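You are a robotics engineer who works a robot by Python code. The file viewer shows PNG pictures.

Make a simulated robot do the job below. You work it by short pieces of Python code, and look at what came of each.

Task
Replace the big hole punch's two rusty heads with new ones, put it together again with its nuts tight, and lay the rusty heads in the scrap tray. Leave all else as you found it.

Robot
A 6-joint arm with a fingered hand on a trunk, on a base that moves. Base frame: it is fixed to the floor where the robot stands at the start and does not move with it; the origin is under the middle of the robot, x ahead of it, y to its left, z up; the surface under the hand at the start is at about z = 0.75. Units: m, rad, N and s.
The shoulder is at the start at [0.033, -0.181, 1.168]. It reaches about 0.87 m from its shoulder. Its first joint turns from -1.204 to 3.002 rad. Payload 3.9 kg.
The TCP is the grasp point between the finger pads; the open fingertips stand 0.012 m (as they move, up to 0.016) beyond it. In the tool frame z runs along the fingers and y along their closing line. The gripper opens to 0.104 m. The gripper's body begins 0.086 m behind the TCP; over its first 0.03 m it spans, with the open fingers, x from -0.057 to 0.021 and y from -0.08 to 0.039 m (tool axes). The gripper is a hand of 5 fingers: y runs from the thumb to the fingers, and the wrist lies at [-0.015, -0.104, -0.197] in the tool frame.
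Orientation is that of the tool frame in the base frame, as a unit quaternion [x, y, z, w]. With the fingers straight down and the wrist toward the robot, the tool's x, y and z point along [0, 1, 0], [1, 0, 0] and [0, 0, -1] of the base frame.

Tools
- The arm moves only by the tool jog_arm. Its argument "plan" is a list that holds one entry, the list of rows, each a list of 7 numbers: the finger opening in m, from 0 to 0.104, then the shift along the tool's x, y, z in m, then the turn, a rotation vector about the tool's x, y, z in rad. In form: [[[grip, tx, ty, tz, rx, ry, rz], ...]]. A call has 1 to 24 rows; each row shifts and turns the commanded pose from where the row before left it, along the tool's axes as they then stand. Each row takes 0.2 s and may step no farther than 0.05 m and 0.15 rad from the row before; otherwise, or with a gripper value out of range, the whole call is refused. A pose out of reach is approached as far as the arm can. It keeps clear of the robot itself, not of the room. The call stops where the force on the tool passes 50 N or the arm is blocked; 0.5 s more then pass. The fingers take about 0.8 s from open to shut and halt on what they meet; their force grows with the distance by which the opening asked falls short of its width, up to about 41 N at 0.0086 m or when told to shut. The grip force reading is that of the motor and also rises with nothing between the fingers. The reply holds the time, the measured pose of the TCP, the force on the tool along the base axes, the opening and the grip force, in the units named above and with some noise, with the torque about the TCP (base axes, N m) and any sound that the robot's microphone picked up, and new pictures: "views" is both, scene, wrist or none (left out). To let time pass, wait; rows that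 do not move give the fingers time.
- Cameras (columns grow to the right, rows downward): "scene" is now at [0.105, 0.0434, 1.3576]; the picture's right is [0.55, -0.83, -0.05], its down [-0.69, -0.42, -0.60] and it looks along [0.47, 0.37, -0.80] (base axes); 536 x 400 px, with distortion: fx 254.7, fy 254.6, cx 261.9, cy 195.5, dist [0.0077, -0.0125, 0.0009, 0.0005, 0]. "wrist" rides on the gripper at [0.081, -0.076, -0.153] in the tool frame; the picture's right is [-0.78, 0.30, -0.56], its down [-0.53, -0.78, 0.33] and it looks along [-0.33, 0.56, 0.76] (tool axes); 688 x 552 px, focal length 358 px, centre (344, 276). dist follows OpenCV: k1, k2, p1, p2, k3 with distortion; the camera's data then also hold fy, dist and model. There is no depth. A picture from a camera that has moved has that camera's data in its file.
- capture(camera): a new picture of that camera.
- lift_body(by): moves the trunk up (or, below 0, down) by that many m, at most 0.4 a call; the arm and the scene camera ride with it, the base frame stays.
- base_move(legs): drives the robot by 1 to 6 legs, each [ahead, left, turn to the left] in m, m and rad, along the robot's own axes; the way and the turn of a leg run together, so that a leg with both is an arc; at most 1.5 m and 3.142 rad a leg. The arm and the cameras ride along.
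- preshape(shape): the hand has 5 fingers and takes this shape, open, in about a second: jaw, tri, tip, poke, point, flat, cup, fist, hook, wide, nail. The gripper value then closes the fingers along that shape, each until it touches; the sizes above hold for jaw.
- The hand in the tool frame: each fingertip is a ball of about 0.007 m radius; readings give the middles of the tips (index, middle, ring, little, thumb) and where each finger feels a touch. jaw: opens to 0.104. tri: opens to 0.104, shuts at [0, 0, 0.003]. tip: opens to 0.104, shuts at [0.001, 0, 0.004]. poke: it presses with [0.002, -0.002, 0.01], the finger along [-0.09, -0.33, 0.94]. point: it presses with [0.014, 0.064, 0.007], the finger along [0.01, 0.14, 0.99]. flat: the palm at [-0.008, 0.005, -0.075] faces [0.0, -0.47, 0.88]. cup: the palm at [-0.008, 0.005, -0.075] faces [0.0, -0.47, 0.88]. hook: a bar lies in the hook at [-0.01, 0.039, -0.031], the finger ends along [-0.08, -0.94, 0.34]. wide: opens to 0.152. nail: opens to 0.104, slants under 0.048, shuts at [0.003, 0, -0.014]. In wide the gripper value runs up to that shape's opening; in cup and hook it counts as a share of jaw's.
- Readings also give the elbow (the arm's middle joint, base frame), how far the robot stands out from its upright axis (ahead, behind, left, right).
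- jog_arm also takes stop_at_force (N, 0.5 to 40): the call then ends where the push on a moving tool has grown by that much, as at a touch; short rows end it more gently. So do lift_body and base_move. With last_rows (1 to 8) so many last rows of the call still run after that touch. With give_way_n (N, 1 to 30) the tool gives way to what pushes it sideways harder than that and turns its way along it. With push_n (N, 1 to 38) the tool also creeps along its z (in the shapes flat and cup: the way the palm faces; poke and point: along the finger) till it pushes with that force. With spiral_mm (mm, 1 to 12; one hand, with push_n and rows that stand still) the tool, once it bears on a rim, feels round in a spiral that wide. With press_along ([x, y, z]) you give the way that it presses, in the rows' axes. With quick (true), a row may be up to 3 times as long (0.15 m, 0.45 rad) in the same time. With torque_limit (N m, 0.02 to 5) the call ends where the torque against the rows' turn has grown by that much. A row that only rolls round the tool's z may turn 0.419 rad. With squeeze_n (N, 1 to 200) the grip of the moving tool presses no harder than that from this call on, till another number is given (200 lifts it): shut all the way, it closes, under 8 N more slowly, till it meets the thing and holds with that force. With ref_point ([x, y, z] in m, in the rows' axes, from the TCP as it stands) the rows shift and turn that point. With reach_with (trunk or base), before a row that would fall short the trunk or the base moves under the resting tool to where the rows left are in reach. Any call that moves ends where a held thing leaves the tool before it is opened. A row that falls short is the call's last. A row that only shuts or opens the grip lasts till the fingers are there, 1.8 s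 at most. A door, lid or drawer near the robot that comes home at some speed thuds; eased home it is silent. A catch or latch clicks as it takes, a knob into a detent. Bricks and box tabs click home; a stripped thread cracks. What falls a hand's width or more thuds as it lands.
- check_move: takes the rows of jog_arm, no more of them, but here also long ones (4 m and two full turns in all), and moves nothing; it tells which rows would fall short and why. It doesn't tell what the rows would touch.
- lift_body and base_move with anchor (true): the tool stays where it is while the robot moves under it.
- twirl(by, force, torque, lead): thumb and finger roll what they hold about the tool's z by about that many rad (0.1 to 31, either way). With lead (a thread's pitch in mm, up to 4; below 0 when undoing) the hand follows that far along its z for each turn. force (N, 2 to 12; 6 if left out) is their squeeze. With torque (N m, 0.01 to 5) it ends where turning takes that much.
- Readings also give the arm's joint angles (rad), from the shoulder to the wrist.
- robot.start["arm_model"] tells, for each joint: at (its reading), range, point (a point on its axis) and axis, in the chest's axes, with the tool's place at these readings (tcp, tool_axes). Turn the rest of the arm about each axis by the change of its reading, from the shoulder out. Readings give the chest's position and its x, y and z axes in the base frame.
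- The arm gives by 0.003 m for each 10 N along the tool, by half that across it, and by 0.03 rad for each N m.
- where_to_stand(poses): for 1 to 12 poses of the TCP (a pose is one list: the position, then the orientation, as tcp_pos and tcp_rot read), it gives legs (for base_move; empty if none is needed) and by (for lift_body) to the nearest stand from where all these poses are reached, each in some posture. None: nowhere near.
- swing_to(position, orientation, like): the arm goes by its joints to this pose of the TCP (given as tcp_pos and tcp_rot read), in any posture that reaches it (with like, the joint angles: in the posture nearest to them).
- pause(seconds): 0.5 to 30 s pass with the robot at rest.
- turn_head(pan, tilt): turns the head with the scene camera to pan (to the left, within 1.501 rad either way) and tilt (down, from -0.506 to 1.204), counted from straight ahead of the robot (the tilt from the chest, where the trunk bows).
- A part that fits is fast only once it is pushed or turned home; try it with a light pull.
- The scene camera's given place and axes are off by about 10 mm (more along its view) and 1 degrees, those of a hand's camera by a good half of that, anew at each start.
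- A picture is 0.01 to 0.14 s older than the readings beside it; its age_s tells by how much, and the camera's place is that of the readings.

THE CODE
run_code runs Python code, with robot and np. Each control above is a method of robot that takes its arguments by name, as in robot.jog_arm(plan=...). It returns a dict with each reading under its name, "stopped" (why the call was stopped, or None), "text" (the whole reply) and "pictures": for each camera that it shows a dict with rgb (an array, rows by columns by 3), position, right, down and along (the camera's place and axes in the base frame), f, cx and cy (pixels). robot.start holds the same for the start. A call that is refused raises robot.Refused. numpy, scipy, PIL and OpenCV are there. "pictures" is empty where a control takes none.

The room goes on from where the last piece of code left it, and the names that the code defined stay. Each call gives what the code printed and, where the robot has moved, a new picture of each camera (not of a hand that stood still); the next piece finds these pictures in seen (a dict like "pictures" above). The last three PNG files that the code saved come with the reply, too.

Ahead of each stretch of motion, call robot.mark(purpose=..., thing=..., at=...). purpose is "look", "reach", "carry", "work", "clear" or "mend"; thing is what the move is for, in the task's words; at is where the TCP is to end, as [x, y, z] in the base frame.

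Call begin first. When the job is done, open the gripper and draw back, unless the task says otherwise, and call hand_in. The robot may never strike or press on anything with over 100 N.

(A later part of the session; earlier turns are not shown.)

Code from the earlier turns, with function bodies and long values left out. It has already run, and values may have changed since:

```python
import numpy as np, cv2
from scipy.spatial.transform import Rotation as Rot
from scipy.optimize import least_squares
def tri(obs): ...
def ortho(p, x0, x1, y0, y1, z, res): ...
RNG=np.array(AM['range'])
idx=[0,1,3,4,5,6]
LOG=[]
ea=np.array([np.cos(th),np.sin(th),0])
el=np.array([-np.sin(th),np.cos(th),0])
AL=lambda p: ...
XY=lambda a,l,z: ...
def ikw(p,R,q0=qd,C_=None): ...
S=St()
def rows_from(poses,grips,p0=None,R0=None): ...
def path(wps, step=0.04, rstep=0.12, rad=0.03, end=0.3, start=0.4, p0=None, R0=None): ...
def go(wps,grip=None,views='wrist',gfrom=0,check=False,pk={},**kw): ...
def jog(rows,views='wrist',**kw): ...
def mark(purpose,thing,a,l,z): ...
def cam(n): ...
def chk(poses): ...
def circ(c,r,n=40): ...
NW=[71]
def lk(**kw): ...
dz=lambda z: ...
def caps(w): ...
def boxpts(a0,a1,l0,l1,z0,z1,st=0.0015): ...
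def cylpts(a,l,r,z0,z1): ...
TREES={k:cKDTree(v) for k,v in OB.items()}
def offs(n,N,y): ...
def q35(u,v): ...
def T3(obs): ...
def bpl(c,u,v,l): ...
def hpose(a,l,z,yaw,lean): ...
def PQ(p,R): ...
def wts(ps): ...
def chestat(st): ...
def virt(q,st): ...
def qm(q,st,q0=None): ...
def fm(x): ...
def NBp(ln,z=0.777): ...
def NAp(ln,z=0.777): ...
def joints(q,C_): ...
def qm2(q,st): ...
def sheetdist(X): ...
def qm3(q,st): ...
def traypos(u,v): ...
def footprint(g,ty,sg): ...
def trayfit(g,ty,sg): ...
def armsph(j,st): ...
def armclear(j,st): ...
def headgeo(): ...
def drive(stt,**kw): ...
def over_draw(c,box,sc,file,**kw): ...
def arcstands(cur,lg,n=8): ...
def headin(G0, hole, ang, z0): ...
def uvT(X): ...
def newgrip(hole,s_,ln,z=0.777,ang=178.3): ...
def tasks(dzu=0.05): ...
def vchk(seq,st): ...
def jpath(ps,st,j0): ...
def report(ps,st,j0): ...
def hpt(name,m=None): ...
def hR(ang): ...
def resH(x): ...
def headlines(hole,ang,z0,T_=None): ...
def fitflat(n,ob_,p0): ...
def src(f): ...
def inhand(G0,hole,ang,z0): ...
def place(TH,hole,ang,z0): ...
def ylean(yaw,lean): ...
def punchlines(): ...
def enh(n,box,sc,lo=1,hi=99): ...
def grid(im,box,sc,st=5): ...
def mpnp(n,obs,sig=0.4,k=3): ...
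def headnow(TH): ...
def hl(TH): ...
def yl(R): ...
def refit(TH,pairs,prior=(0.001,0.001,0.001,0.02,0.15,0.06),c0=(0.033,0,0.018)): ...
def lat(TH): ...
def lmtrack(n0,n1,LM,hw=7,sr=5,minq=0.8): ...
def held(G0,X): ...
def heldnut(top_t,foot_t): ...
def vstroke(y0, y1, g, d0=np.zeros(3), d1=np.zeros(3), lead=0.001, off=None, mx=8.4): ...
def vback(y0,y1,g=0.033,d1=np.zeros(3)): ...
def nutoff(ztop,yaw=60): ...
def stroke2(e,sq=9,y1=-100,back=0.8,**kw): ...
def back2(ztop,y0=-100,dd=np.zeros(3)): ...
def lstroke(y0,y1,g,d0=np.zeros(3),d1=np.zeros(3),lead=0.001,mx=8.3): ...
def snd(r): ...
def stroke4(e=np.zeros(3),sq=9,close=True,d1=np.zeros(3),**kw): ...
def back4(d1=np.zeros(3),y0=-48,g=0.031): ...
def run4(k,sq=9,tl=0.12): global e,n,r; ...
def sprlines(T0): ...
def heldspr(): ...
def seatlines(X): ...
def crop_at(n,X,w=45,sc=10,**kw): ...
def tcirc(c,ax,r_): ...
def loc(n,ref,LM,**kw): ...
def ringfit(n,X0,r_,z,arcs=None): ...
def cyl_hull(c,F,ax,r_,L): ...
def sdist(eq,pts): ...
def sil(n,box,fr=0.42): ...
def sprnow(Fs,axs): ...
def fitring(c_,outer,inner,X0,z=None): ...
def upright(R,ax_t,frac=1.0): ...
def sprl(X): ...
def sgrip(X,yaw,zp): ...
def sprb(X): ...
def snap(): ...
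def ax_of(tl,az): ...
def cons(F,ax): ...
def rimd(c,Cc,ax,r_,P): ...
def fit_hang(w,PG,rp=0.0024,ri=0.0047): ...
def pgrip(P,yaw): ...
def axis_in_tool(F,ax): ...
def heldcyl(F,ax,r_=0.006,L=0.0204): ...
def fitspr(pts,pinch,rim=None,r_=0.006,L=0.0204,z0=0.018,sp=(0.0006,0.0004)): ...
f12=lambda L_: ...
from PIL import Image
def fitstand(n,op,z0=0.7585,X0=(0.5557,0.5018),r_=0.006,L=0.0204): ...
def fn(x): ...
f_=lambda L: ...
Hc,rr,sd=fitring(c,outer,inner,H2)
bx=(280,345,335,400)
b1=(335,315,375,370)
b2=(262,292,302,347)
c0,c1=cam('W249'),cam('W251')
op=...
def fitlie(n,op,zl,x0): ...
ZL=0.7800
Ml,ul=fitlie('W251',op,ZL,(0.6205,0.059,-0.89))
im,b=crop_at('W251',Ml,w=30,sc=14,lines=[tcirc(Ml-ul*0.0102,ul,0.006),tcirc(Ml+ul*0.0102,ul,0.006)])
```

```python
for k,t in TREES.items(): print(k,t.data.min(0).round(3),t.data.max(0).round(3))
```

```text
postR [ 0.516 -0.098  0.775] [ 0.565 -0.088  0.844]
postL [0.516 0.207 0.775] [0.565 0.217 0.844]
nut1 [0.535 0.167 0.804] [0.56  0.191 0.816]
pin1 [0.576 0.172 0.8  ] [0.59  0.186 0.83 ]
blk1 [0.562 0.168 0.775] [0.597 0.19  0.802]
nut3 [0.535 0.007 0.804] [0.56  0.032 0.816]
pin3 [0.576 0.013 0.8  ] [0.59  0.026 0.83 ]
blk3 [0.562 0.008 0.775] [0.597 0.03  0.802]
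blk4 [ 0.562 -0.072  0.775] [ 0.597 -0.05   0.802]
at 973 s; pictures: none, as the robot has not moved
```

```python
from scipy.spatial import cKDTree
TREES['blk2']=cKDTree(boxpts(0.562,0.597,0.088,0.110,0.775,0.8025))
TREES['nut2']=cKDTree(cylpts(0.5475,0.099,0.0125,0.80,0.816))
TREES['nut4']=cKDTree(cylpts(0.5475,-0.0607,0.0125,0.80,0.816))
TREES['spr4']=cKDTree(cylpts(0.5844,-0.0608,0.006,0.80,0.821))
TREES['ledge']=cKDTree(np.vstack([boxpts(0.59,0.6294,-0.098,0.217,0.778,0.780,0.002),boxpts(0.505,0.59,-0.098,0.217,0.773,0.775,0.003)]))
TREES['cup']=cKDTree(cylpts(0.83,-0.08,0.05,0.75,0.845))
TREES['lever']=cKDTree(boxpts(0.64,0.78,0.14,0.46,0.75,0.80,0.006))
def bodyclear(p,R,w,skip=()):
    P_,R_,nm=caps(w);nm=list(nm)
    ex=[];
    for x in np.linspace(-0.045,0.009,4):
        for y in np.linspace(-0.068,0.027,5):
            for z in (-0.098,-0.125): ex.append(((x,y,z),0.014,'B'))
    ex+=[((0.081,-0.076,-0.153),0.028,'C'),((0.05,-0.085,-0.17),0.025,'C'),((-0.015,-0.104,-0.197),0.06,'W'),((-0.015,-0.07,-0.155),0.04,'W')]
    P_=np.vstack([P_,[e[0] for e in ex]]);R_=np.r_[R_,[e[1] for e in ex]];nm+=[e[2] for e in ex]
    keep_=np.linalg.norm(P_[:,[0,2]]-[0,0.004],axis=1)>0.012
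    X=p+P_@R.T;X=np.c_[X@ea,X@el,X[:,2]];best=[]
    for k,t in TREES.items():
        if k in skip: continue
        d=t.query(X)[0]-R_
        if k in('ledge','blk2'): d=np.where(keep_,d,1)
        i=np.argmin(d);best.append((round(float(d[i])*1000,1),k,nm[i]))
    d=X[:,2]-0.75-R_;i=np.argmin(d);best.append((round(float(d[i])*1000,1),'table',nm[i]))
    return sorted(best)[:2]
jnow=np.array(S.r['joint angles']);CS=chestat(S.st)
def qof(p,R):
    q,e=ikw(p,R,jnow,C_=CS);return q[idx].round(2),round(float(e),4)
print(qof(S.p,S.R),RNG[idx].round(2).tolist())
for al in (-60,-45,-35,-25,25,35,45,60):
    P=hpose(0.6204,0.0589,0.787,39.1,al);print('pick',al,qof(*P),bodyclear(*P,0.022))
for yaw in (0,20,45,70,90):
  for al in (-60,-45,-35,35,45,60):
    P=hpose(0.5839,0.0992,0.8135,yaw,al);print('place',yaw,al,qof(*P),bodyclear(*P,0.018))
```

```text
Traceback (most recent call last):
  File "code302", line 26, in <module>
    jnow=np.array(S.r['joint angles']);CS=chestat(S.st)
                                          ~~~~~~~^^^^^^
  File "code139", line 4, in chestat
    def chestat(st): return (np.r_[st[0],st[1],0]+Rz(st[2])@Cloc[0],Rz(st[2])@Cloc[1])
                                   ~~^^^
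TypeError: 'int' object is not subscriptable
at 973 s; pictures: none, as the robot has not moved
```

```python
CS=(np.array(S.r['chest position']),ortho(np.array(S.r['chest axes']).T))
print(qof(S.p,S.R),jnow[idx],RNG[idx].round(2).tolist())
for al in (-60,-45,-35,-25,25,35,45,60):
    P=hpose(0.6204,0.0589,0.787,39.1,al);print('pick',al,qof(*P),bodyclear(*P,0.022))
for yaw in (0,20,45,70,90):
  for al in (-60,-45,-35,35,45,60):
    P=hpose(0.5839,0.0992,0.8135,yaw,al);print('place',yaw,al,qof(*P),bodyclear(*P,0.018))
```

```text
Traceback (most recent call last):
  File "code303", line 1, in <module>
    CS=(np.array(S.r['chest position']),ortho(np.array(S.r['chest axes']).T))
                                        ~~~~~^^^^^^^^^^^^^^^^^^^^^^^^^^^^^^^
TypeError: ortho() missing 6 required positional arguments: 'x0', 'x1', 'y0', 'y1', 'z', and 'res'
at 973 s; pictures: none, as the robot has not moved
```

```python
CS=(np.array(S.r['chest position']),Rot.from_matrix(np.array(S.r['chest axes']).T).as_matrix())
print(qof(S.p,S.R),jnow[idx],RNG[idx].round(2).tolist())
for al in (-60,-45,-35,-25,25,35,45,60):
    P=hpose(0.6204,0.0589,0.787,39.1,al);print('pick',al,qof(*P),bodyclear(*P,0.022))
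for yaw in (0,20,45,70,90):
  for al in (-60,-45,-35,35,45,60):
    P=hpose(0.5839,0.0992,0.8135,yaw,al);print('place',yaw,al,qof(*P),bodyclear(*P,0.018))
```

```text
Traceback (most recent call last):
  File "code304", line 2, in <module>
    print(qof(S.p,S.R),jnow[idx],RNG[idx].round(2).tolist())
          ^^^
NameError: name 'qof' is not defined
at 973 s; pictures: none, as the robot has not moved
```

```python
def qof(p,R):
    q,e=ikw(p,R,jnow,C_=CS);return q[idx].round(2),round(float(e),4)
print(qof(S.p,S.R),jnow[idx],RNG[idx].round(2).tolist())
for al in (-60,-45,-35,-25,25,35,45,60):
    P=hpose(0.6204,0.0589,0.787,39.1,al);print('pick',al,qof(*P),bodyclear(*P,0.022))
for yaw in (0,20,45,70,90):
  for al in (-60,-45,-35,35,45,60):
    P=hpose(0.5839,0.0992,0.8135,yaw,al);print('place',yaw,al,qof(*P),bodyclear(*P,0.018))
```

```text
(array([ 0.77,  0.73,  0.82,  1.09, -1.36, -1.08]), 0.0) [ 0.728  0.737  0.892  1.101 -1.361 -1.037] [[-1.15, 2.97], [-0.4, 2.57], [0.03, 2.51], [-2.86, 2.86], [-2.01, 2.01], [-3.0, 3.0]]
pick -60 (array([ 1.08,  0.69,  0.08,  1.25, -1.84, -0.94]), 0.1871) [(1.1, 'blk3', 'T'), (4.9, 'ledge', 'T')]
pick -45 (array([ 1.11,  0.68,  0.09,  1.13, -1.71, -1.09]), 0.1536) [(-1.1, 'blk3', 'T'), (6.6, 'pin3', 'T')]
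pick -35 (array([ 1.13,  0.67,  0.09,  1.07, -1.61, -1.18]), 0.1287) [(-2.0, 'blk3', 'T'), (3.8, 'pin3', 'T')]
pick -25 (array([ 1.15,  0.66,  0.07,  1.01, -1.49, -1.26]), 0.101) [(-1.6, 'blk3', 'T'), (-0.4, 'pin3', 'T')]
pick 25 (array([ 0.32,  0.69,  1.27,  0.79, -0.87, -0.86]), 0.0) [(7.7, 'ledge', 'T'), (8.6, 'blk3', 'T')]
pick 35 (array([ 0.23,  0.65,  1.36,  0.58, -0.73, -0.79]), 0.0) [(6.4, 'ledge', 'T'), (9.8, 'blk3', 'T')]
pick 45 (array([ 0.17,  0.59,  1.38,  0.32, -0.59, -0.71]), 0.0) [(5.0, 'ledge', 'T'), (7.5, 'nut2', 'T')]
pick 60 (array([ 0.12,  0.5 ,  1.27, -0.26, -0.31, -0.4 ]), 0.0) [(-10.4, 'nut2', 'T'), (2.3, 'ledge', 'T')]
place 0 -60 (array([ 0.8 ,  0.78,  0.27,  1.79, -1.39, -0.57]), 0.0372) [(-5.9, 'blk3', 'L'), (-3.6, 'nut2', 'T')]
place 0 -45 (array([ 0.46,  0.85,  0.87,  1.69, -1.1 , -0.3 ]), 0.0) [(-3.2, 'nut2', 'T'), (0.8, 'pin3', 'L')]
place 0 -35 (array([ 0.33,  0.86,  1.12,  1.5 , -0.99, -0.13]), 0.0) [(-2.9, 'nut2', 'T'), (3.1, 'pin3', 'L')]
place 0 35 (array([ 0.29,  0.37,  1.45, -0.3 , -1.13,  0.06]), 0.0) [(-3.3, 'nut2', 'T'), (10.4, 'blk2', 'T')]
place 0 45 (array([ 0.3 ,  0.3 ,  1.37, -0.54, -1.08,  0.07]), 0.0) [(-3.5, 'nut2', 'T'), (8.9, 'blk2', 'T')]
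place 0 60 (array([ 0.31,  0.22,  1.21, -0.92, -1.  ,  0.16]), 0.0) [(-3.6, 'nut2', 'T'), (5.7, 'postL', 'B')]
place 20 -60 (array([ 0.97,  0.73,  0.15,  1.55, -1.72, -0.7 ]), 0.1117) [(-3.4, 'postR', 'W'), (1.3, 'nut2', 'T')]
place 20 -45 (array([ 0.96,  0.72,  0.25,  1.41, -1.56, -0.77]), 0.0692) [(0.9, 'nut2', 'T'), (11.2, 'pin3', 'L')]
place 20 -35 (array([ 0.93,  0.73,  0.35,  1.32, -1.41, -0.8 ]), 0.0186) [(0.5, 'nut2', 'T'), (12.2, 'blk2', 'T')]
place 20 35 (array([ 0.16,  0.51,  1.59,  0.03, -0.97, -0.22]), 0.0) [(-4.3, 'nut2', 'T'), (10.5, 'blk2', 'T')]
place 20 45 (array([ 0.14,  0.42,  1.55, -0.23, -0.89, -0.21]), 0.0) [(-5.1, 'nut2', 'T'), (9.1, 'blk2', 'T')]
place 20 60 (array([ 0.12,  0.33,  1.43, -0.68, -0.74, -0.07]), 0.0) [(-7.0, 'nut2', 'T'), (2.8, 'pin1', 'I')]
place 45 -60 (array([ 1.09,  0.66,  0.13,  1.22, -1.99, -0.94]), 0.1549) [(4.9, 'pin3', 'T'), (7.0, 'nut2', 'T')]
place 45 -45 (array([ 1.1 ,  0.65,  0.16,  1.11, -1.85, -1.08]), 0.12) [(7.0, 'nut2', 'T'), (13.2, 'blk2', 'T')]
place 45 -35 (array([ 1.11,  0.65,  0.18,  1.07, -1.74, -1.15]), 0.0923) [(7.0, 'nut2', 'T'), (13.7, 'blk2', 'T')]
place 45 35 (array([ 0.05,  0.73,  1.65,  0.59, -0.78, -0.68]), 0.0) [(-0.9, 'nut2', 'T'), (10.4, 'blk2', 'T')]
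place 45 45 (array([-0.01,  0.65,  1.66,  0.34, -0.66, -0.64]), 0.0) [(-2.8, 'nut2', 'T'), (8.9, 'blk2', 'T')]
place 45 60 (array([-0.06,  0.54,  1.58, -0.15, -0.41, -0.48]), 0.0) [(-6.0, 'nut2', 'T'), (6.4, 'blk2', 'T')]
place 70 -60 (array([ 1.14,  0.56,  0.17,  0.95, -1.99, -1.22]), 0.1593) [(11.7, 'blk2', 'I'), (14.1, 'nut2', 'T')]
place 70 -45 (array([ 1.15,  0.56,  0.18,  0.85, -1.94, -1.4 ]), 0.1279) [(13.8, 'blk2', 'I'), (14.1, 'nut2', 'T')]
place 70 -35 (array([ 1.16,  0.56,  0.19,  0.82, -1.91, -1.49]), 0.1123) [(14.1, 'nut2', 'T'), (15.1, 'blk2', 'I')]
place 70 35 (array([ 0.08,  0.9 ,  1.53,  1.31, -0.81, -1.42]), 0.0) [(7.0, 'nut2', 'T'), (11.7, 'blk2', 'T')]
place 70 45 (array([-0.04,  0.91,  1.61,  1.25, -0.58, -1.45]), 0.0) [(4.2, 'nut2', 'T'), (10.1, 'blk2', 'T')]
place 70 60 (array([-0.15,  0.86,  1.64,  1.19, -0.28, -1.61]), 0.0) [(-0.4, 'nut2', 'T'), (7.5, 'blk2', 'T')]
place 90 -60 (array([ 1.14,  0.48,  0.24,  0.67, -1.97, -1.48]), 0.1848) [(12.1, 'blk2', 'T'), (12.5, 'lever', 'R')]
place 90 -45 (array([ 1.14,  0.49,  0.27,  0.67, -1.95, -1.61]), 0.1411) [(14.0, 'blk2', 'T'), (19.6, 'nut2', 'T')]
place 90 -35 (array([ 1.13,  0.51,  0.29,  0.68, -1.95, -1.69]), 0.1139) [(14.9, 'blk2', 'T'), (19.6, 'nut2', 'T')]
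place 90 35 (array([ 0.28,  0.89,  1.27,  1.6 , -1.15, -1.96]), 0.0) [(13.4, 'blk2', 'T'), (15.1, 'nut2', 'T')]
place 90 45 (array([ 0.14,  0.95,  1.34,  1.77, -0.93, -2.13]), 0.0) [(12.1, 'blk2', 'T'), (13.1, 'nut2', 'T')]
place 90 60 (array([ 0.01,  0.98,  1.34,  2.12, -0.72, -2.56]), 0.0) [(9.9, 'blk2', 'T'), (9.9, 'nut2', 'T')]
at 973 s; pictures: none, as the robot has not moved
```

```python
for al in (40,45,50,55):
    P=hpose(0.6190,0.0606,0.787,39.1,al);print('pick',al,qof(*P),bodyclear(*P,0.020))
for yaw in (-70,-55,-45,-35,-25,-15,-5):
  for al in (-45,-40,-35):
    P=hpose(0.5839,0.0992,0.8135,yaw,al);print('place',yaw,al,qof(*P),bodyclear(*P,0.016))
```

```text
pick 40 (array([ 0.19,  0.62,  1.38,  0.45, -0.66, -0.74]), 0.0001) [(5.8, 'ledge', 'T'), (11.6, 'nut2', 'T')]
pick 45 (array([ 0.16,  0.59,  1.39,  0.32, -0.59, -0.7 ]), 0.0) [(4.9, 'ledge', 'T'), (5.9, 'nut2', 'T')]
pick 50 (array([ 0.14,  0.56,  1.37,  0.17, -0.51, -0.65]), 0.0) [(0.3, 'nut2', 'T'), (4.1, 'ledge', 'T')]
pick 55 (array([ 0.12,  0.52,  1.34, -0.01, -0.42, -0.56]), 0.0) [(-5.2, 'nut2', 'T'), (3.2, 'ledge', 'T')]
place -70 -45 (array([-0.02,  0.55,  1.57, -0.23, -0.83,  2.04]), 0.0) [(2.2, 'nut2', 'R'), (12.2, 'blk2', 'T')]
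place -70 -40 (array([ 0.02,  0.54,  1.58, -0.18, -0.94,  1.93]), 0.0) [(5.7, 'nut2', 'R'), (12.9, 'blk2', 'T')]
place -70 -35 (array([ 0.07,  0.53,  1.58, -0.14, -1.04,  1.82]), 0.0) [(9.4, 'nut2', 'R'), (13.4, 'blk2', 'T')]
place -55 -45 (array([-0.08,  0.68,  1.57,  0.06, -0.61,  1.8 ]), 0.0) [(3.2, 'nut2', 'T'), (8.4, 'nut3', 'L')]
place -55 -40 (array([-0.04,  0.67,  1.59,  0.1 , -0.73,  1.7 ]), 0.0) [(4.2, 'nut2', 'T'), (10.8, 'nut3', 'L')]
place -55 -35 (array([ 0.  ,  0.66,  1.6 ,  0.12, -0.85,  1.61]), 0.0) [(5.2, 'nut2', 'T'), (12.5, 'blk2', 'T')]
place -45 -45 (array([-0.09,  0.76,  1.55,  0.36, -0.5 ,  1.51]), 0.0001) [(0.1, 'nut3', 'L'), (0.4, 'nut2', 'T')]
place -45 -40 (array([-0.06,  0.75,  1.57,  0.35, -0.62,  1.46]), 0.0) [(1.4, 'nut2', 'T'), (4.1, 'nut3', 'L')]
place -45 -35 (array([-0.02,  0.74,  1.59,  0.33, -0.74,  1.4 ]), 0.0) [(2.4, 'nut2', 'T'), (9.2, 'nut3', 'L')]
place -35 -45 (array([-0.07,  0.84,  1.52,  0.79, -0.45,  1.09]), 0.0) [(-1.6, 'nut3', 'L'), (-1.5, 'nut2', 'T')]
place -35 -40 (array([-0.05,  0.82,  1.54,  0.69, -0.55,  1.12]), 0.0) [(-0.6, 'nut2', 'T'), (2.9, 'nut3', 'L')]
place -35 -35 (array([-0.02,  0.81,  1.56,  0.61, -0.66,  1.12]), 0.0) [(0.2, 'nut2', 'T'), (8.5, 'nut3', 'L')]
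place -25 -45 (array([ 0.  ,  0.9 ,  1.43,  1.28, -0.52,  0.58]), 0.0) [(-2.6, 'nut2', 'T'), (0.2, 'pin3', 'L')]
place -25 -40 (array([ 0.01,  0.88,  1.47,  1.1 , -0.57,  0.69]), 0.0) [(-2.2, 'nut2', 'T'), (0.3, 'pin3', 'L')]
place -25 -35 (array([ 0.02,  0.86,  1.5 ,  0.94, -0.65,  0.76]), 0.0) [(-1.7, 'nut2', 'T'), (2.6, 'pin3', 'L')]
place -15 -45 (array([ 0.14,  0.91,  1.26,  1.61, -0.7 ,  0.14]), 0.0) [(-8.2, 'pin3', 'L'), (-3.4, 'nut2', 'T')]
place -15 -40 (array([ 0.12,  0.91,  1.33,  1.43, -0.7 ,  0.26]), 0.0) [(-8.6, 'pin3', 'L'), (-2.9, 'nut2', 'T')]
place -15 -35 (array([ 0.11,  0.89,  1.39,  1.26, -0.73,  0.37]), 0.0) [(-3.1, 'pin3', 'L'), (-2.6, 'nut2', 'T')]
place -5 -45 (array([ 0.33,  0.88,  1.03,  1.71, -0.96, -0.16]), 0.0) [(-5.8, 'pin3', 'L'), (-3.1, 'nut2', 'T')]
place -5 -40 (array([ 0.28,  0.88,  1.14,  1.59, -0.92, -0.07]), 0.0) [(-3.0, 'pin3', 'L'), (-2.8, 'nut2', 'T')]
place -5 -35 (array([ 0.25,  0.88,  1.23,  1.45, -0.89,  0.02]), 0.0) [(-2.5, 'nut2', 'T'), (0.7, 'pin3', 'L')]
at 973 s; pictures: none, as the robot has not moved
```

```python
for i,(t,r_) in enumerate(LOG):
    if r_.get('shape') in('tri','nail'): print(i,r_['clock'],r_['shape'],r_['grip_width'],r_['grip_force'],(np.array(r_['fingertips'])[[0,1,4]]*1000).round(1).tolist(),r_.get('touch'))
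print()
for i,(t,r_) in enumerate(LOG[-52:]):
    ft=(np.array(r_['fingertips'])[[0,4]]*1000).round(1).tolist()
    tch=[l for l in r_['text'].split('\n') if l.startswith('touch')]
    print(r_['clock'],AL(r_['tcp_pos']),r_['grip_width'],r_['grip_force'],AL(r_['force']).round(1),ft,tch[0][6:] if tch else '')
```

```text
0.0537, -0.0298], None, None, None]
27 54.0 tri 0.0253 0.1 [[8.8, 19.6, 4.0], [-7.3, 22.1, 3.6], [1.0, -21.2, 2.4]] [None, [-0.0088, 0.0572, -0.0348], None, None, None]
28 55.1 tri 0.0152 28.2 [[8.8, 12.6, 2.1], [-9.5, 12.5, 1.9], [0.0, -11.1, 0.5]] [[0.0098, 0.0082, 0.0026], [-0.0102, 0.0074, 0.0015], None, None, [-0.0001, -0.0058, 0.0006]]
29 57.0 tri 0.0144 28.0 [[8.2, 11.4, 3.2], [-9.6, 12.9, 2.0], [0.0, -11.1, 0.5]] [[0.0092, 0.0083, 0.0023], [-0.0098, 0.0078, 0.0024], None, None, [-0.0002, -0.0058, 0.0012]]
30 61.3 tri 0.0145 27.7 [[8.2, 11.4, 3.2], [-9.6, 12.9, 2.0], [0.0, -11.1, 0.5]] [[0.0081, 0.0084, 0.0036], [-0.0098, 0.0081, 0.0022], None, None, [0.0, -0.0055, 0.0008]]
31 63.4 tri 0.0146 27.7 [[7.0, 12.0, 2.9], [-10.1, 11.5, 2.2], [0.0, -11.1, 0.5]] [[0.0074, 0.0081, 0.0031], [-0.0095, 0.0073, 0.0021], None, None, [-0.0003, -0.0057, 0.0012]]
32 64.5 tri 0.0217 0.1 [[8.3, 15.9, 4.4], [-8.9, 16.0, 2.5], [0.8, -16.1, 2.2]] None
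33 67.3 tri 0.0232 0.0 [[9.5, 18.4, 4.8], [-9.1, 17.3, 4.0], [0.2, -17.8, 1.5]] None

861.8 [ 0.5493 -0.0601  0.8129] 0.0299 0.0 [ 0.2 -0.4 -0.4] [[-0.2, 22.7, 4.1], [-0.2, -24.3, 3.1]] 
865.2 [ 0.549  -0.0616  0.8146] 0.015 8.9 [-0.5  0.3  0.8] [[0.0, 15.5, 4.0], [0.1, -18.0, 2.8]]  [[-0.0001, 0.0106, 0.0053], -, -, -, [0.0001, -0.0126, 0.0036]]
868.7 [ 0.5485 -0.059   0.814 ] 0.0297 0.1 [0.7 1.1 0.2] [[-0.2, 22.2, 3.9], [0.1, -24.5, 2.9]] 
872.1 [ 0.549  -0.0616  0.8129] 0.0203 8.7 [-2.5  1.6  0.6] [[0.1, 15.3, 2.7], [0.2, -18.5, 3.5]]  [[-0.0005, 0.0107, 0.0046], -, -, -, [0.0013, -0.014, 0.0031]]
875.8 [ 0.5485 -0.0594  0.814 ] 0.0291 0.0 [ 0.3 -0.3  0. ] [[0.2, 21.8, 4.3], [0.5, -24.0, 3.0]] 
879.1 [ 0.5493 -0.0622  0.8129] 0.0187 9.1 [-2.5 -0.2  0.3] [[0.1, 14.4, 4.1], [-1.1, -19.2, 3.0]]  [[0.0003, 0.0104, 0.0043], -, -, -, [-0.0022, -0.0144, 0.003]]
882.7 [ 0.5464 -0.0592  0.8144] 0.0316 0.1 [ 0.7 -0.3  0.6] [[0.1, 23.2, 3.8], [0.2, -23.6, 3.0]] 
886.1 [ 0.5495 -0.0615  0.8127] 0.0182 11.9 [-0.9  0.3  0.9] [[0.4, 14.4, 3.7], [0.3, -18.1, 2.5]]  [[0.0005, 0.0101, 0.0035], -, -, -, [-0.0003, -0.0128, 0.0035]]
889.5 [ 0.5494 -0.0591  0.8139] 0.0322 0.0 [-0.4 -0.5 -0.2] [[-0.2, 23.3, 3.8], [0.3, -22.7, 3.0]] 
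893.1 [ 0.5492 -0.0614  0.813 ] 0.0186 12.4 [-2.4 -0.4  0.8] [[0.2, 13.0, 4.5], [-0.1, -18.0, 2.4]]  [[-0.0003, 0.0099, 0.0038], -, -, -, [-0.0007, -0.0127, 0.0031]]
896.6 [ 0.5485 -0.0591  0.8144] 0.0305 0.1 [-0.2  0.   0.6] [[-0.6, 21.7, 3.4], [-0.4, -23.4, 3.3]] 
900.5 [ 0.5485 -0.0619  0.8115] 0.0193 11.7 [-3.7 -1.2 -0.6] [[0.3, 14.7, 3.8], [-2.3, -18.9, 3.0]]  [[0.0021, 0.0112, 0.0031], -, -, -, [0.0006, -0.0141, 0.0021]]
904.0 [ 0.5475 -0.06    0.8122] 0.0307 0.1 [ 0.2 -0.  -0.4] [[-0.2, 22.3, 3.5], [-0.4, -22.8, 3.4]] 
906.7 [ 0.5501 -0.0605  0.8124] 0.0182 11.4 [-0.   1.5  0.2] [[1.3, 14.4, 4.3], [-1.7, -18.6, 2.7]]  [[0.0003, 0.01, 0.0032], -, -, -, [-0.0017, -0.0126, 0.003]]
910.0 [ 0.5486 -0.0607  0.8133] 0.0169 17.8 [-0.2 -1.6  1.4] [[0.4, 14.9, 3.3], [1.8, -17.7, 3.1]]  [[-0.0011, 0.0119, 0.0043], -, -, -, [0.0031, -0.0132, 0.0026]]
911.3 [ 0.5487 -0.0604  0.8134] 0.0322 0.0 [ 0.7 -0.5  0. ] [[0.2, 23.7, 3.9], [-0.1, -23.7, 3.5]] 
915.9 [0.5564 0.4545 0.8041] 0.0242 0.1 [ 0.   0.2 -0.4] [[-0.3, 17.0, 4.2], [0.0, -19.8, 3.3]] 
917.4 [0.5554 0.4521 0.7762] 0.0242 0.0 [ 0.2 -0.4 -0.9] [[-0.3, 17.0, 4.2], [0.0, -19.8, 3.3]] 
918.9 [0.5554 0.452  0.7765] 0.0084 3.4 [ 0.1 -0.1  0.1] [[0.2, 11.0, 3.9], [-0.1, -10.9, 3.6]]  [[0.0017, 0.0058, 0.0036], -, -, -, [0.0013, -0.0052, 0.0028]]
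920.1 [0.5564 0.4522 0.8089] 0.0085 3.2 [0.5 0.4 0.1] [[0.2, 11.0, 3.9], [0.3, -11.8, 3.2]]  [[0.0015, 0.0061, 0.0039], -, -, -, [0.0009, -0.0048, 0.0024]]
924.6 [ 0.5833 -0.062   0.8327] 0.0085 2.7 [ 0.2  0.  -0.8] [[0.2, 11.0, 3.9], [0.3, -11.8, 3.2]]  [[0.0017, 0.0067, 0.0041], -, -, -, [0.0009, -0.0047, 0.0026]]
927.1 [ 0.5822 -0.0616  0.8181] 0.0086 2.8 [-0.5  0.2  0.4] [[0.2, 11.0, 3.9], [0.2, -11.2, 3.3]]  [[0.0024, 0.0064, 0.0042], -, -, -, [0.0009, -0.0052, 0.0036]]
929.0 [ 0.5814 -0.0612  0.8499] 0.0218 0.0 [ 0.2  0.5 -0.4] [[0.7, 18.7, 4.7], [0.4, -19.4, 2.7]] 
931.3 [ 0.5844 -0.0645  0.8178] 0.0226 0.0 [-0.8  0.1  0.1] [[0.7, 18.7, 4.7], [0.1, -20.2, 2.7]] 
932.4 [ 0.5842 -0.0646  0.8177] 0.0087 4.7 [-0.8  0.3  0.4] [[1.2, 9.2, 4.1], [0.4, -14.1, 2.6]]  [[0.0002, 0.0037, 0.0036], -, -, -, [0.0011, -0.0082, 0.0031]]
933.4 [ 0.5847 -0.064   0.8175] 0.0041 5.0 [-0.2  0.4  1.7] [[0.4, 8.5, 4.5], [0.4, -13.0, 2.4]]  [[0.0003, 0.004, 0.0038], -, -, -, [0.001, -0.0075, 0.0036]]
934.4 [ 0.5836 -0.0632  0.8225] 0.0027 11.0 [-0.1 -0.3 -0.1] [[0.4, 8.5, 4.5], [0.5, -11.5, 3.2]]  [[-0.0001, 0.0052, 0.0037], -, -, -, [0.0004, -0.0073, 0.0036]]
935.6 [ 0.5862 -0.0605  0.8207] 0.0029 11.1 [ 0.4  0.6 -0.5] [[0.4, 8.5, 4.5], [0.5, -11.5, 3.2]]  [[-0.0011, 0.0045, 0.0041], -, -, -, [0.0016, -0.007, 0.0039]]
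937.5 [ 0.5842 -0.0633  0.8165] 0.0029 11.0 [-0.5  0.2  0.8] [[0.4, 8.5, 4.5], [0.5, -11.5, 3.2]]  [[-0.0007, 0.0044, 0.0044], -, -, -, [0.0017, -0.0067, 0.0043]]
938.8 [ 0.583  -0.0621  0.816 ] 0.0207 0.0 [ 0.5  0.4 -0.3] [[0.2, 16.9, 4.3], [0.0, -17.7, 2.9]] 
942.9 [0.5573 0.5004 0.8015] 0.0219 0.0 [ 0.3  0.1 -0.2] [[-0.5, 18.2, 3.7], [-0.2, -19.0, 3.0]] 
944.4 [0.558  0.5009 0.7772] 0.0219 0.0 [ 0.2  0.1 -0.1] [[-0.5, 18.2, 3.7], [-0.2, -19.0, 3.0]] 
945.7 [0.5585 0.5006 0.7777] 0.0051 10.9 [ 1.8 -1.9  1.3] [[2.7, 9.6, 3.8], [0.4, -9.7, 3.4]]  [[0.0028, 0.005, 0.0038], -, -, -, [0.0021, -0.0044, 0.004]]
946.9 [0.5583 0.5019 0.7931] 0.0 10.9 [-0.1  0.8 -0.4] [[4.7, 3.4, 4.2], [-0.4, -4.3, 2.3]] 
949.0 [0.5468 0.5055 0.7973] 0.0222 0.0 [-0.  -0.1  0.1] [[0.3, 17.8, 3.9], [0.0, -20.1, 3.0]] 
950.3 [0.5486 0.5076 0.7761] 0.0222 0.1 [ 0.5  0.8 -0.3] [[0.3, 17.8, 3.9], [0.0, -20.1, 3.0]] 
951.4 [0.5486 0.5078 0.7763] 0.0088 4.1 [-0.5  0.4 -0.1] [[1.1, 9.5, 4.5], [0.2, -12.9, 2.8]]  [[0.0003, 0.0045, 0.0026], -, -, -, [-0.0002, -0.0078, 0.0035]]
953.2 [0.5569 0.5025 0.7766] 0.0068 4.1 [-0.5  0.2 -0.6] [[0.7, 10.2, 4.5], [0.6, -13.0, 3.4]]  [[0.0004, 0.0049, 0.0038], -, -, -, [0.0019, -0.0074, 0.0029]]
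954.4 [0.559  0.5004 0.805 ] 0.0068 4.9 [-0.2 -0.7  0.2] [[1.2, 9.4, 4.4], [-0.3, -13.0, 2.3]]  [[-0.0001, 0.0038, 0.0041], -, -, -, [0.0002, -0.0067, 0.0028]]
956.5 [0.558  0.5037 0.7747] 0.0061 5.6 [ 0.4 -0.3  1.6] [[1.3, 9.3, 4.2], [1.5, -12.3, 3.3]]  [[0.0014, 0.0052, 0.0037], -, -, -, [0.0013, -0.0075, 0.0036]]
958.0 [0.5578 0.5038 0.7742] 0.0205 0.0 [ 0.2  0.4 -0.1] [[0.0, 18.9, 5.0], [-0.3, -20.3, 2.9]] 
958.6 [0.5596 0.5026 0.7764] 0.0205 0.1 [ 0.5  0.3 -0.7] [[0.0, 17.7, 4.1], [-0.3, -20.3, 2.9]] 
959.9 [0.5594 0.5029 0.7768] 0.0003 4.4 [-0.3  0.4  0.2] [[1.8, 7.5, 4.4], [-0.9, -14.6, 3.9]]  [[0.0007, 0.002, 0.0056], -, -, -, [0.0009, -0.01, 0.0038]]
961.2 [0.558  0.5032 0.7984] 0.0063 5.0 [-0.6  0.   0.1] [[1.2, 8.7, 4.6], [0.4, -12.5, 3.1]]  [[0.001, 0.0041, 0.0038], -, -, -, [0.0005, -0.0063, 0.0028]]
965.1 [0.5843 0.0988 0.8332] 0.0063 5.4 [ 0.1  0.3 -0.7] [[1.2, 8.7, 4.6], [0.4, -12.5, 3.1]]  [[0.0015, 0.0039, 0.0036], -, -, -, [-0.0005, -0.0069, 0.0032]]
966.2 [0.5867 0.0994 0.8207] 0.0063 4.6 [-0.2  0.  -0.7] [[1.2, 8.7, 4.6], [0.4, -12.5, 3.1]]  [[0.0013, 0.004, 0.0039], -, -, -, [0.0002, -0.0069, 0.0029]]
966.7 [0.5846 0.0997 0.819 ] 0.0063 4.9 [ 0.4  0.4 -0.6] [[1.2, 8.7, 4.6], [0.4, -12.5, 3.1]]  [[0.0012, 0.0042, 0.0045], -, -, -, [0.0002, -0.0071, 0.0034]]
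968.1 [0.5858 0.1001 0.817 ] 0.0079 5.1 [1.4 0.2 1.5] [[1.2, 8.7, 4.6], [0.4, -12.5, 3.1]]  [[0.0007, 0.0035, 0.0034], -, -, -, [0.0005, -0.0068, 0.0027]]
968.9 [0.5859 0.1002 0.8158] 0.0082 5.1 [ 1.  -0.2  2.4] [[1.2, 8.7, 4.6], [0.4, -13.7, 3.1]]  [[0.0005, 0.0036, 0.0043], -, -, -, [0.0013, -0.0077, 0.003]]
969.6 [0.5857 0.0999 0.8161] 0.0082 4.8 [0.3 0.7 0.5] [[1.2, 8.7, 4.6], [-0.4, -12.8, 3.0]]  [[0.0007, 0.0041, 0.0041], -, -, -, [0.0009, -0.0086, 0.0032]]
971.1 [0.5851 0.0995 0.8175] 0.0212 0.1 [-0.1  0.  -0.4] [[-0.5, 17.6, 3.9], [-0.2, -17.8, 2.9]] 
973.3 [0.6182 0.0713 0.8409] 0.0211 0.1 [ 0.3 -0.4 -0.1] [[-0.5, 17.6, 3.9], [-0.2, -17.8, 2.9]]
at 973 s; pictures: none, as the robot has not moved
```

```python
TI=np.array([0.0008,0.010,0.0042]);TT=np.array([0.0002,-0.012,0.003]);PM=np.array([0.0005,-0.0005,0.0036])
def lvl(R):
    d=R@(TI-TT);d/=np.linalg.norm(d);h=d*[1,1,0];h/=np.linalg.norm(h);k=np.cross(d,h)
    return Rot.from_rotvec(k).as_matrix()@R
def ppose(P,yaw,lean,level=True):
    R=ylean(yaw,lean);R=lvl(R) if level else R
    return (np.array(P)-R@PM,R)
Pp=Ml-ul*0.0028
pick=ppose(Pp*[1,1,0]+dz(0.787),39.1,42);hov=ppose(Pp*[1,1,0]+dz(0.797),39.1,42)
mid=ppose(Pp*[1,1,0]+dz(0.828),40,36)
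ps=path([mid,hov],step=0.02,rstep=0.13,rad=0.02,start=0.5,end=0.3)
for p_,R_ in ps+[pick]: print(AL(p_),np.round(yl(R_),1),qof(p_,R_),bodyclear(p_,R_,0.022))
print(chk(ps+[pick])['text'][:300])
for yaw in (0,10,20,30,40):
    P=ppose(XY(0.5548,0.453,0.774),yaw,-42);P0_=ppose(XY(0.5548,0.453,0.7725),yaw,0);print(yaw,qof(*P),bodyclear(*P,0.022),qof(*P0_))
```

```text
[0.6184 0.07   0.8397] [44.5  3. ] (array([ 0.67,  0.74,  0.95,  1.1 , -1.31, -1.03]), 0.0) [(27.2, 'pin3', 'T'), (36.2, 'blk3', 'T')]
[0.6183 0.0686 0.8381] [43.5  9.4] (array([ 0.53,  0.77,  1.14,  1.08, -1.19, -0.95]), 0.0) [(25.5, 'pin3', 'T'), (33.9, 'blk3', 'T')]
[0.6182 0.0671 0.8364] [42.5 15.8] (array([ 0.41,  0.78,  1.28,  1.02, -1.07, -0.88]), 0.0001) [(23.7, 'pin3', 'T'), (31.7, 'blk3', 'T')]
[0.618  0.0657 0.8347] [41.6 22.2] (array([ 0.31,  0.78,  1.38,  0.93, -0.96, -0.82]), 0.0) [(22.0, 'pin3', 'T'), (29.4, 'blk3', 'T')]
[0.6179 0.0645 0.8324] [40.8 28.6] (array([ 0.23,  0.77,  1.45,  0.8 , -0.84, -0.76]), 0.0) [(20.3, 'pin3', 'T'), (26.9, 'blk3', 'T')]
[0.6178 0.0636 0.8292] [40.1 35.3] (array([ 0.17,  0.74,  1.49,  0.64, -0.73, -0.7 ]), 0.0) [(18.9, 'pin3', 'T'), (23.8, 'blk3', 'T')]
[0.6177 0.0627 0.8158] [39.6 39.1] (array([ 0.15,  0.69,  1.47,  0.52, -0.66, -0.69]), 0.0001) [(15.0, 'blk3', 'T'), (17.5, 'pin3', 'T')]
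[0.6176 0.0628 0.8053] [39.3 41.1] (array([ 0.14,  0.65,  1.44,  0.46, -0.61, -0.68]), 0.0) [(12.4, 'blk3', 'T'), (18.0, 'pin3', 'T')]
[0.6176 0.0628 0.8   ] [39.1 42.1] (array([ 0.14,  0.64,  1.43,  0.42, -0.59, -0.68]), 0.0) [(12.4, 'blk3', 'T'), (14.8, 'ledge', 'T')]
[0.6176 0.0628 0.79  ] [39.1 42.1] (array([ 0.15,  0.62,  1.4 ,  0.42, -0.56, -0.7 ]), 0.0) [(4.8, 'ledge', 'T'), (8.3, 'nut2', 'T')]
every row is in reach
fingertips at the last pose, as now bent (base frame): [[0.596, 0.222, 0.788], [0.56, 0.22, 0.83], [0.562, 0.213, 0.848], [0.564, 0.208, 0.859], [0.575, 0.194, 0.786]]
0 (array([ 0.2 ,  0.08,  1.61,  0.59, -0.95,  0.34]), 0.0) [(15.9, 'table', 'T'), (43.3, 'lever', 'I')] (array([ 0.3 , -0.29,  1.5 , -0.45, -1.08,  0.26]), 0.0)
10 (array([ 0.27,  0.15,  1.53,  0.79, -1.04,  0.16]), 0.0) [(15.9, 'table', 'T'), (31.8, 'lever', 'B')] (array([ 0.3 , -0.24,  1.54, -0.27, -1.1 ,  0.04]), 0.0)
20 (array([ 0.36,  0.19,  1.41,  0.95, -1.15, -0.03]), 0.0001) [(15.9, 'table', 'T'), (18.1, 'lever', 'B')] (array([ 0.3 , -0.19,  1.57, -0.09, -1.14, -0.15]), 0.0001)
30 (array([ 0.48,  0.21,  1.26,  1.05, -1.27, -0.21]), 0.0) [(8.7, 'lever', 'B'), (15.9, 'table', 'T')] (array([ 0.32, -0.13,  1.58,  0.08, -1.19, -0.33]), 0.0)
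40 (array([ 0.61,  0.21,  1.05,  1.1 , -1.39, -0.41]), 0.0) [(4.2, 'lever', 'L'), (15.9, 'table', 'T')] (array([ 0.35, -0.08,  1.57,  0.25, -1.25, -0.49]), 0.0)
at 973 s; pictures: scene, wrist
```

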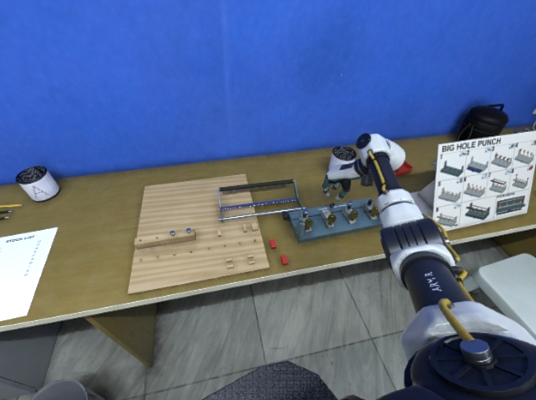

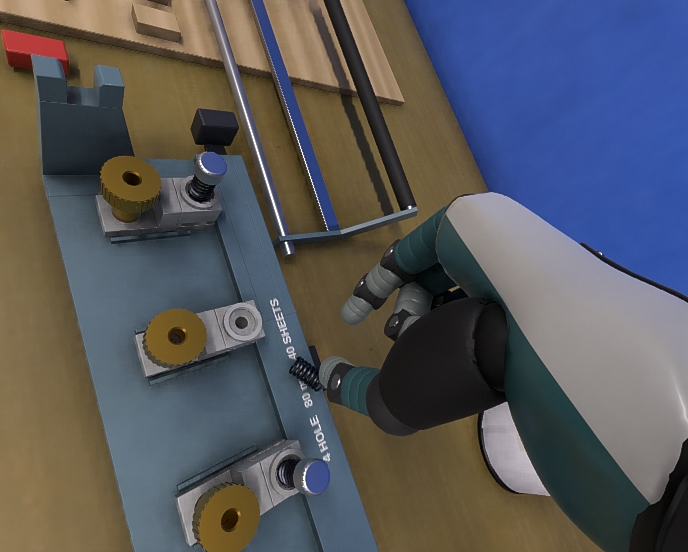

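```python
mark('mend','spring of head 2',*AL(pick[0]))
r=go([mid,hov],grip=0.023,pk=dict(step=0.02,rstep=0.13,rad=0.02,start=0.5,end=0.3))
_=lk();n='W%d'%(NW[0]-1);print(n,r['fingertips'])
im,b=crop_at(n,Ml,w=60,sc=8,lines=[tcirc(Ml-ul*0.0102,ul,0.006),tcirc(Ml+ul*0.0102,ul,0.006)]);Image.fromarray(im).save('a.png');print(b)
over_draw(cam(n),(0,0,688,552),1.5,'b.png',lines=punchlines()+[circ(Hc,0.0103)])
```

```text
t 976.2 stop None | al [0.6168 0.0609 0.8004] d [ 1.   0.4 -0.5] yaw 38.7 tilt [ 0.455 -0.497] F [ 0.4 -0.1  0.1] T [-0.   -0.01  0.  ] w 0.0236 gf 0.2 q [0.129, 0.639, 0.0, 1.443, 0.396, -0.59, -0.651]
  look W252 1 pts; perr [0. 0. 0.] [0. 0. 0.] hand [0.6175 0.0612 0.7997] tilt [ 0.4546 -0.4963] yaw 38.76
W252 [[0.0017, 0.0179, 0.0037], [-0.009, -0.0037, -0.0462], [-0.0237, -0.0064, -0.0562], [-0.037, -0.0094, -0.0625], [-0.0009, -0.0206, 0.0036]]
(265, 277, 385, 397)
at 976 s; pictures: scene, wrist, a.png, b.png
```

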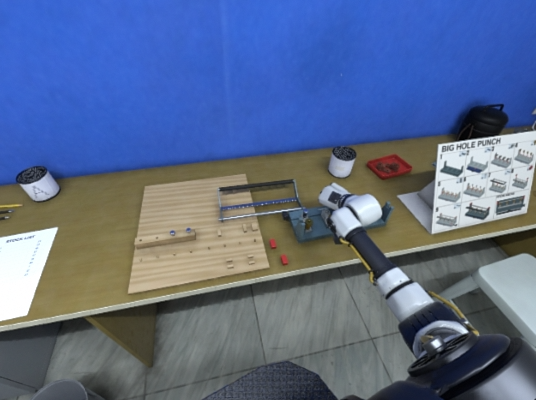

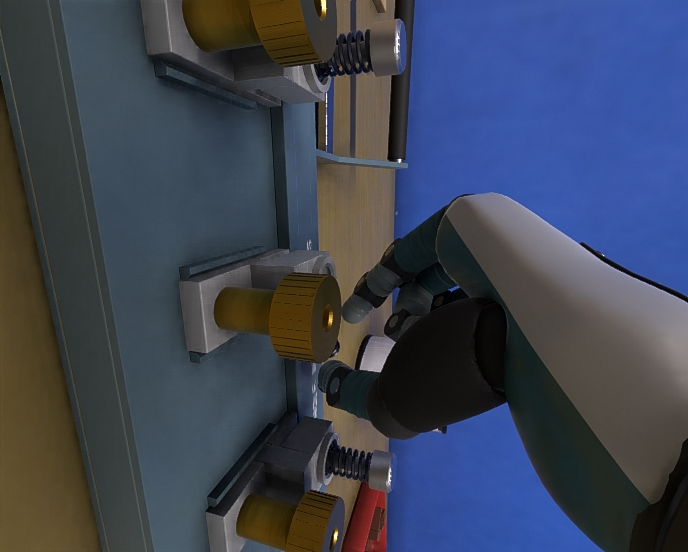

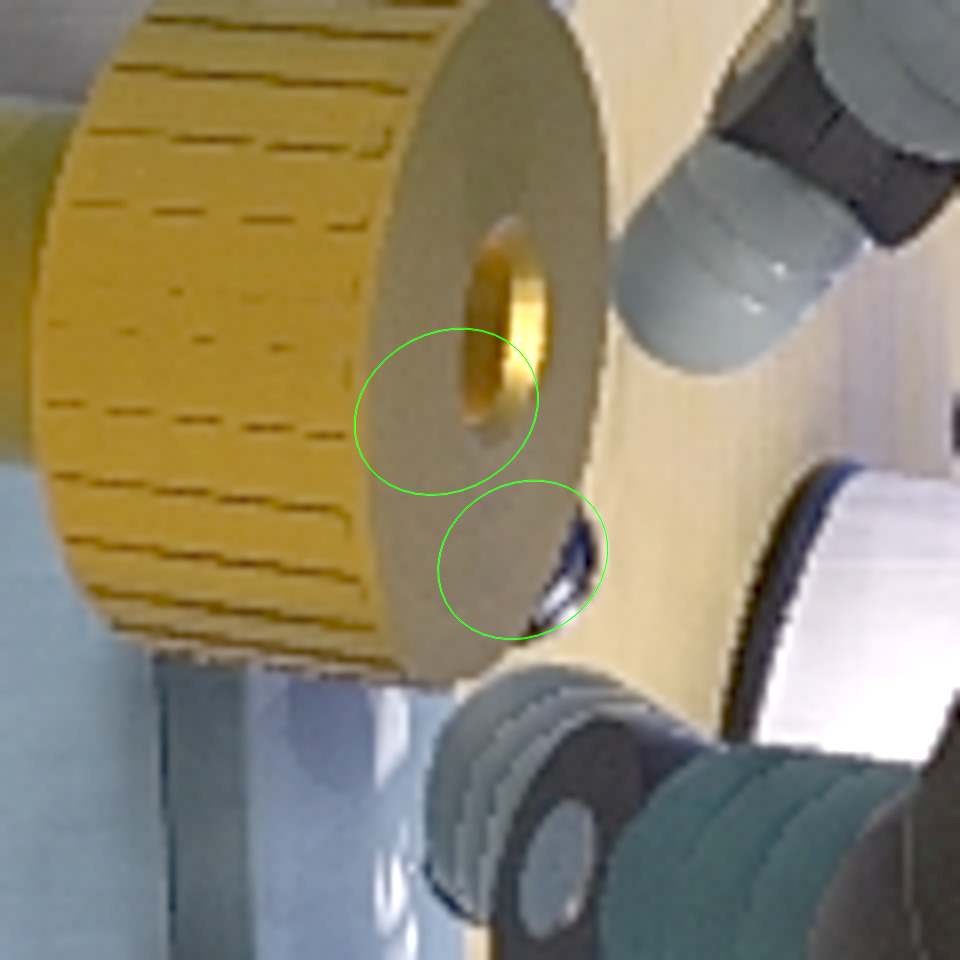

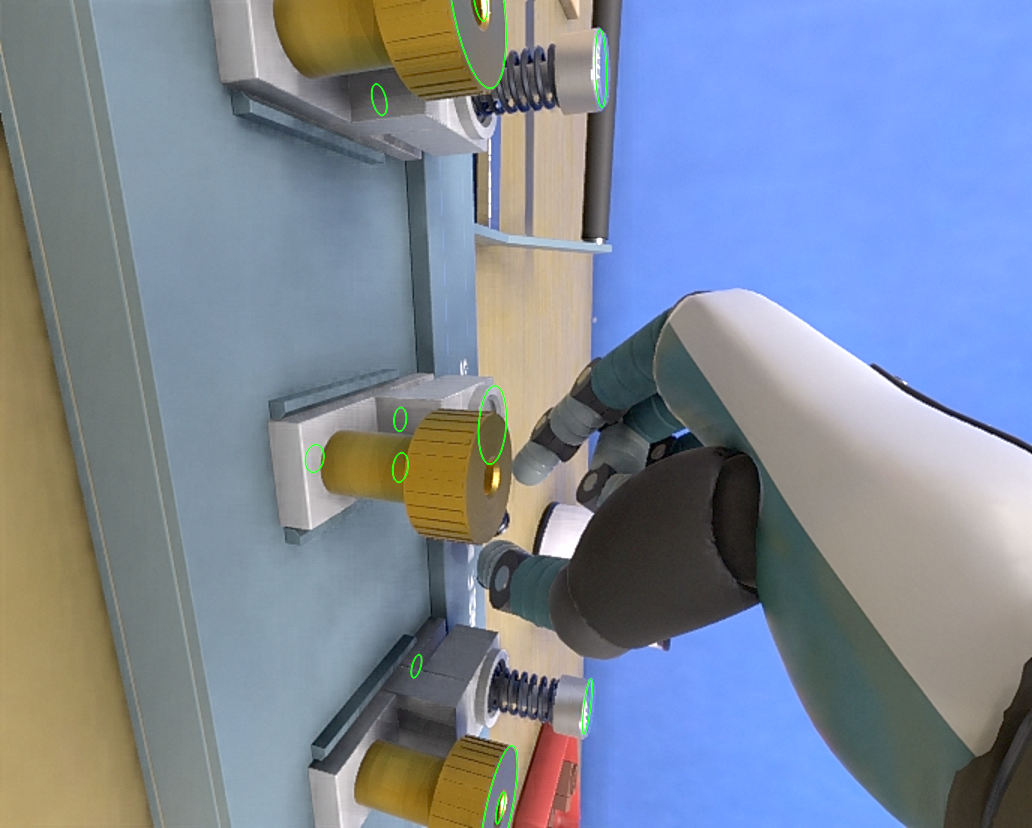

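```python
e=pick[0]-S.p;print(AL(e))
eh=e*[1,1,0]*0.9
ps=[(S.p+eh+dz(-0.003),S.R),(S.p+eh+dz(-0.006),S.R),(S.p+eh+dz(-0.008),S.R),(S.p+eh+dz(-0.0092),S.R),(S.p+eh+dz(-0.0102),S.R)]
r=jog(rows_from(ps,[S.grip]*len(ps)),stop_at_force=1.8)
_=lk();n='W%d'%(NW[0]-1);print(n,r['fingertips'])
print('tips world',[AL(S.p+S.R@np.array(r['fingertips'][i])) for i in (0,4)],'spring in tool',(S.R.T@(Pp-S.p)*1000).round(1))
im,b=crop_at(n,Ml,w=60,sc=8,lines=[tcirc(Ml-ul*0.0102,ul,0.006),tcirc(Ml+ul*0.0102,ul,0.006)]);Image.fromarray(im).save('a.png');print(b)
over_draw(cam(n),(0,0,688,552),1.5,'b.png',lines=punchlines()+[circ(Hc,0.0103)])
```

```text
[ 0.0001  0.0017 -0.0096]
t 977.6 stop stopped in row 5: the force on the tool changed by as much as was asked; the commanded pose now lies on the row's line, as far along as the tool got | al [0.6179 0.0635 0.7939] d [-0.6 -0.8 -0.6] yaw 38.9 tilt [ 0.454 -0.494] F [-1.  -0.7  0.9] T [-0.05 -0.01 -0.01] w 0.0216 gf 0.1 q [0.136, 0.623, 0.0, 1.422, 0.4, -0.579, -0.672]
   > touch: [-, -, -, -, [0.0033, -0.0232, 0.0126]]
   > stopped in row 5: the force on the tool changed by as much as was asked; the commanded pose now lies on the row's line, as far along as the tool got
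auto W253 nothing
  look W253 0 pts; perr [0. 0. 0.] [0. 0. 0.] hand [0.6174 0.0632 0.7932] tilt [ 0.4543 -0.4942] yaw 38.95
W253 [[0.0017, 0.0179, 0.0037], [-0.009, -0.0037, -0.0462], [-0.0237, -0.0064, -0.0562], [-0.037, -0.0094, -0.0625], [0.0, -0.0185, 0.0033]]
tips world [array([0.6323, 0.0736, 0.7903]), array([0.6046, 0.0499, 0.7897])] spring in tool [ 3.  -0.8  6.9]
(277, 282, 397, 402)
at 978 s; pictures: scene, wrist, a.png, b.png
```

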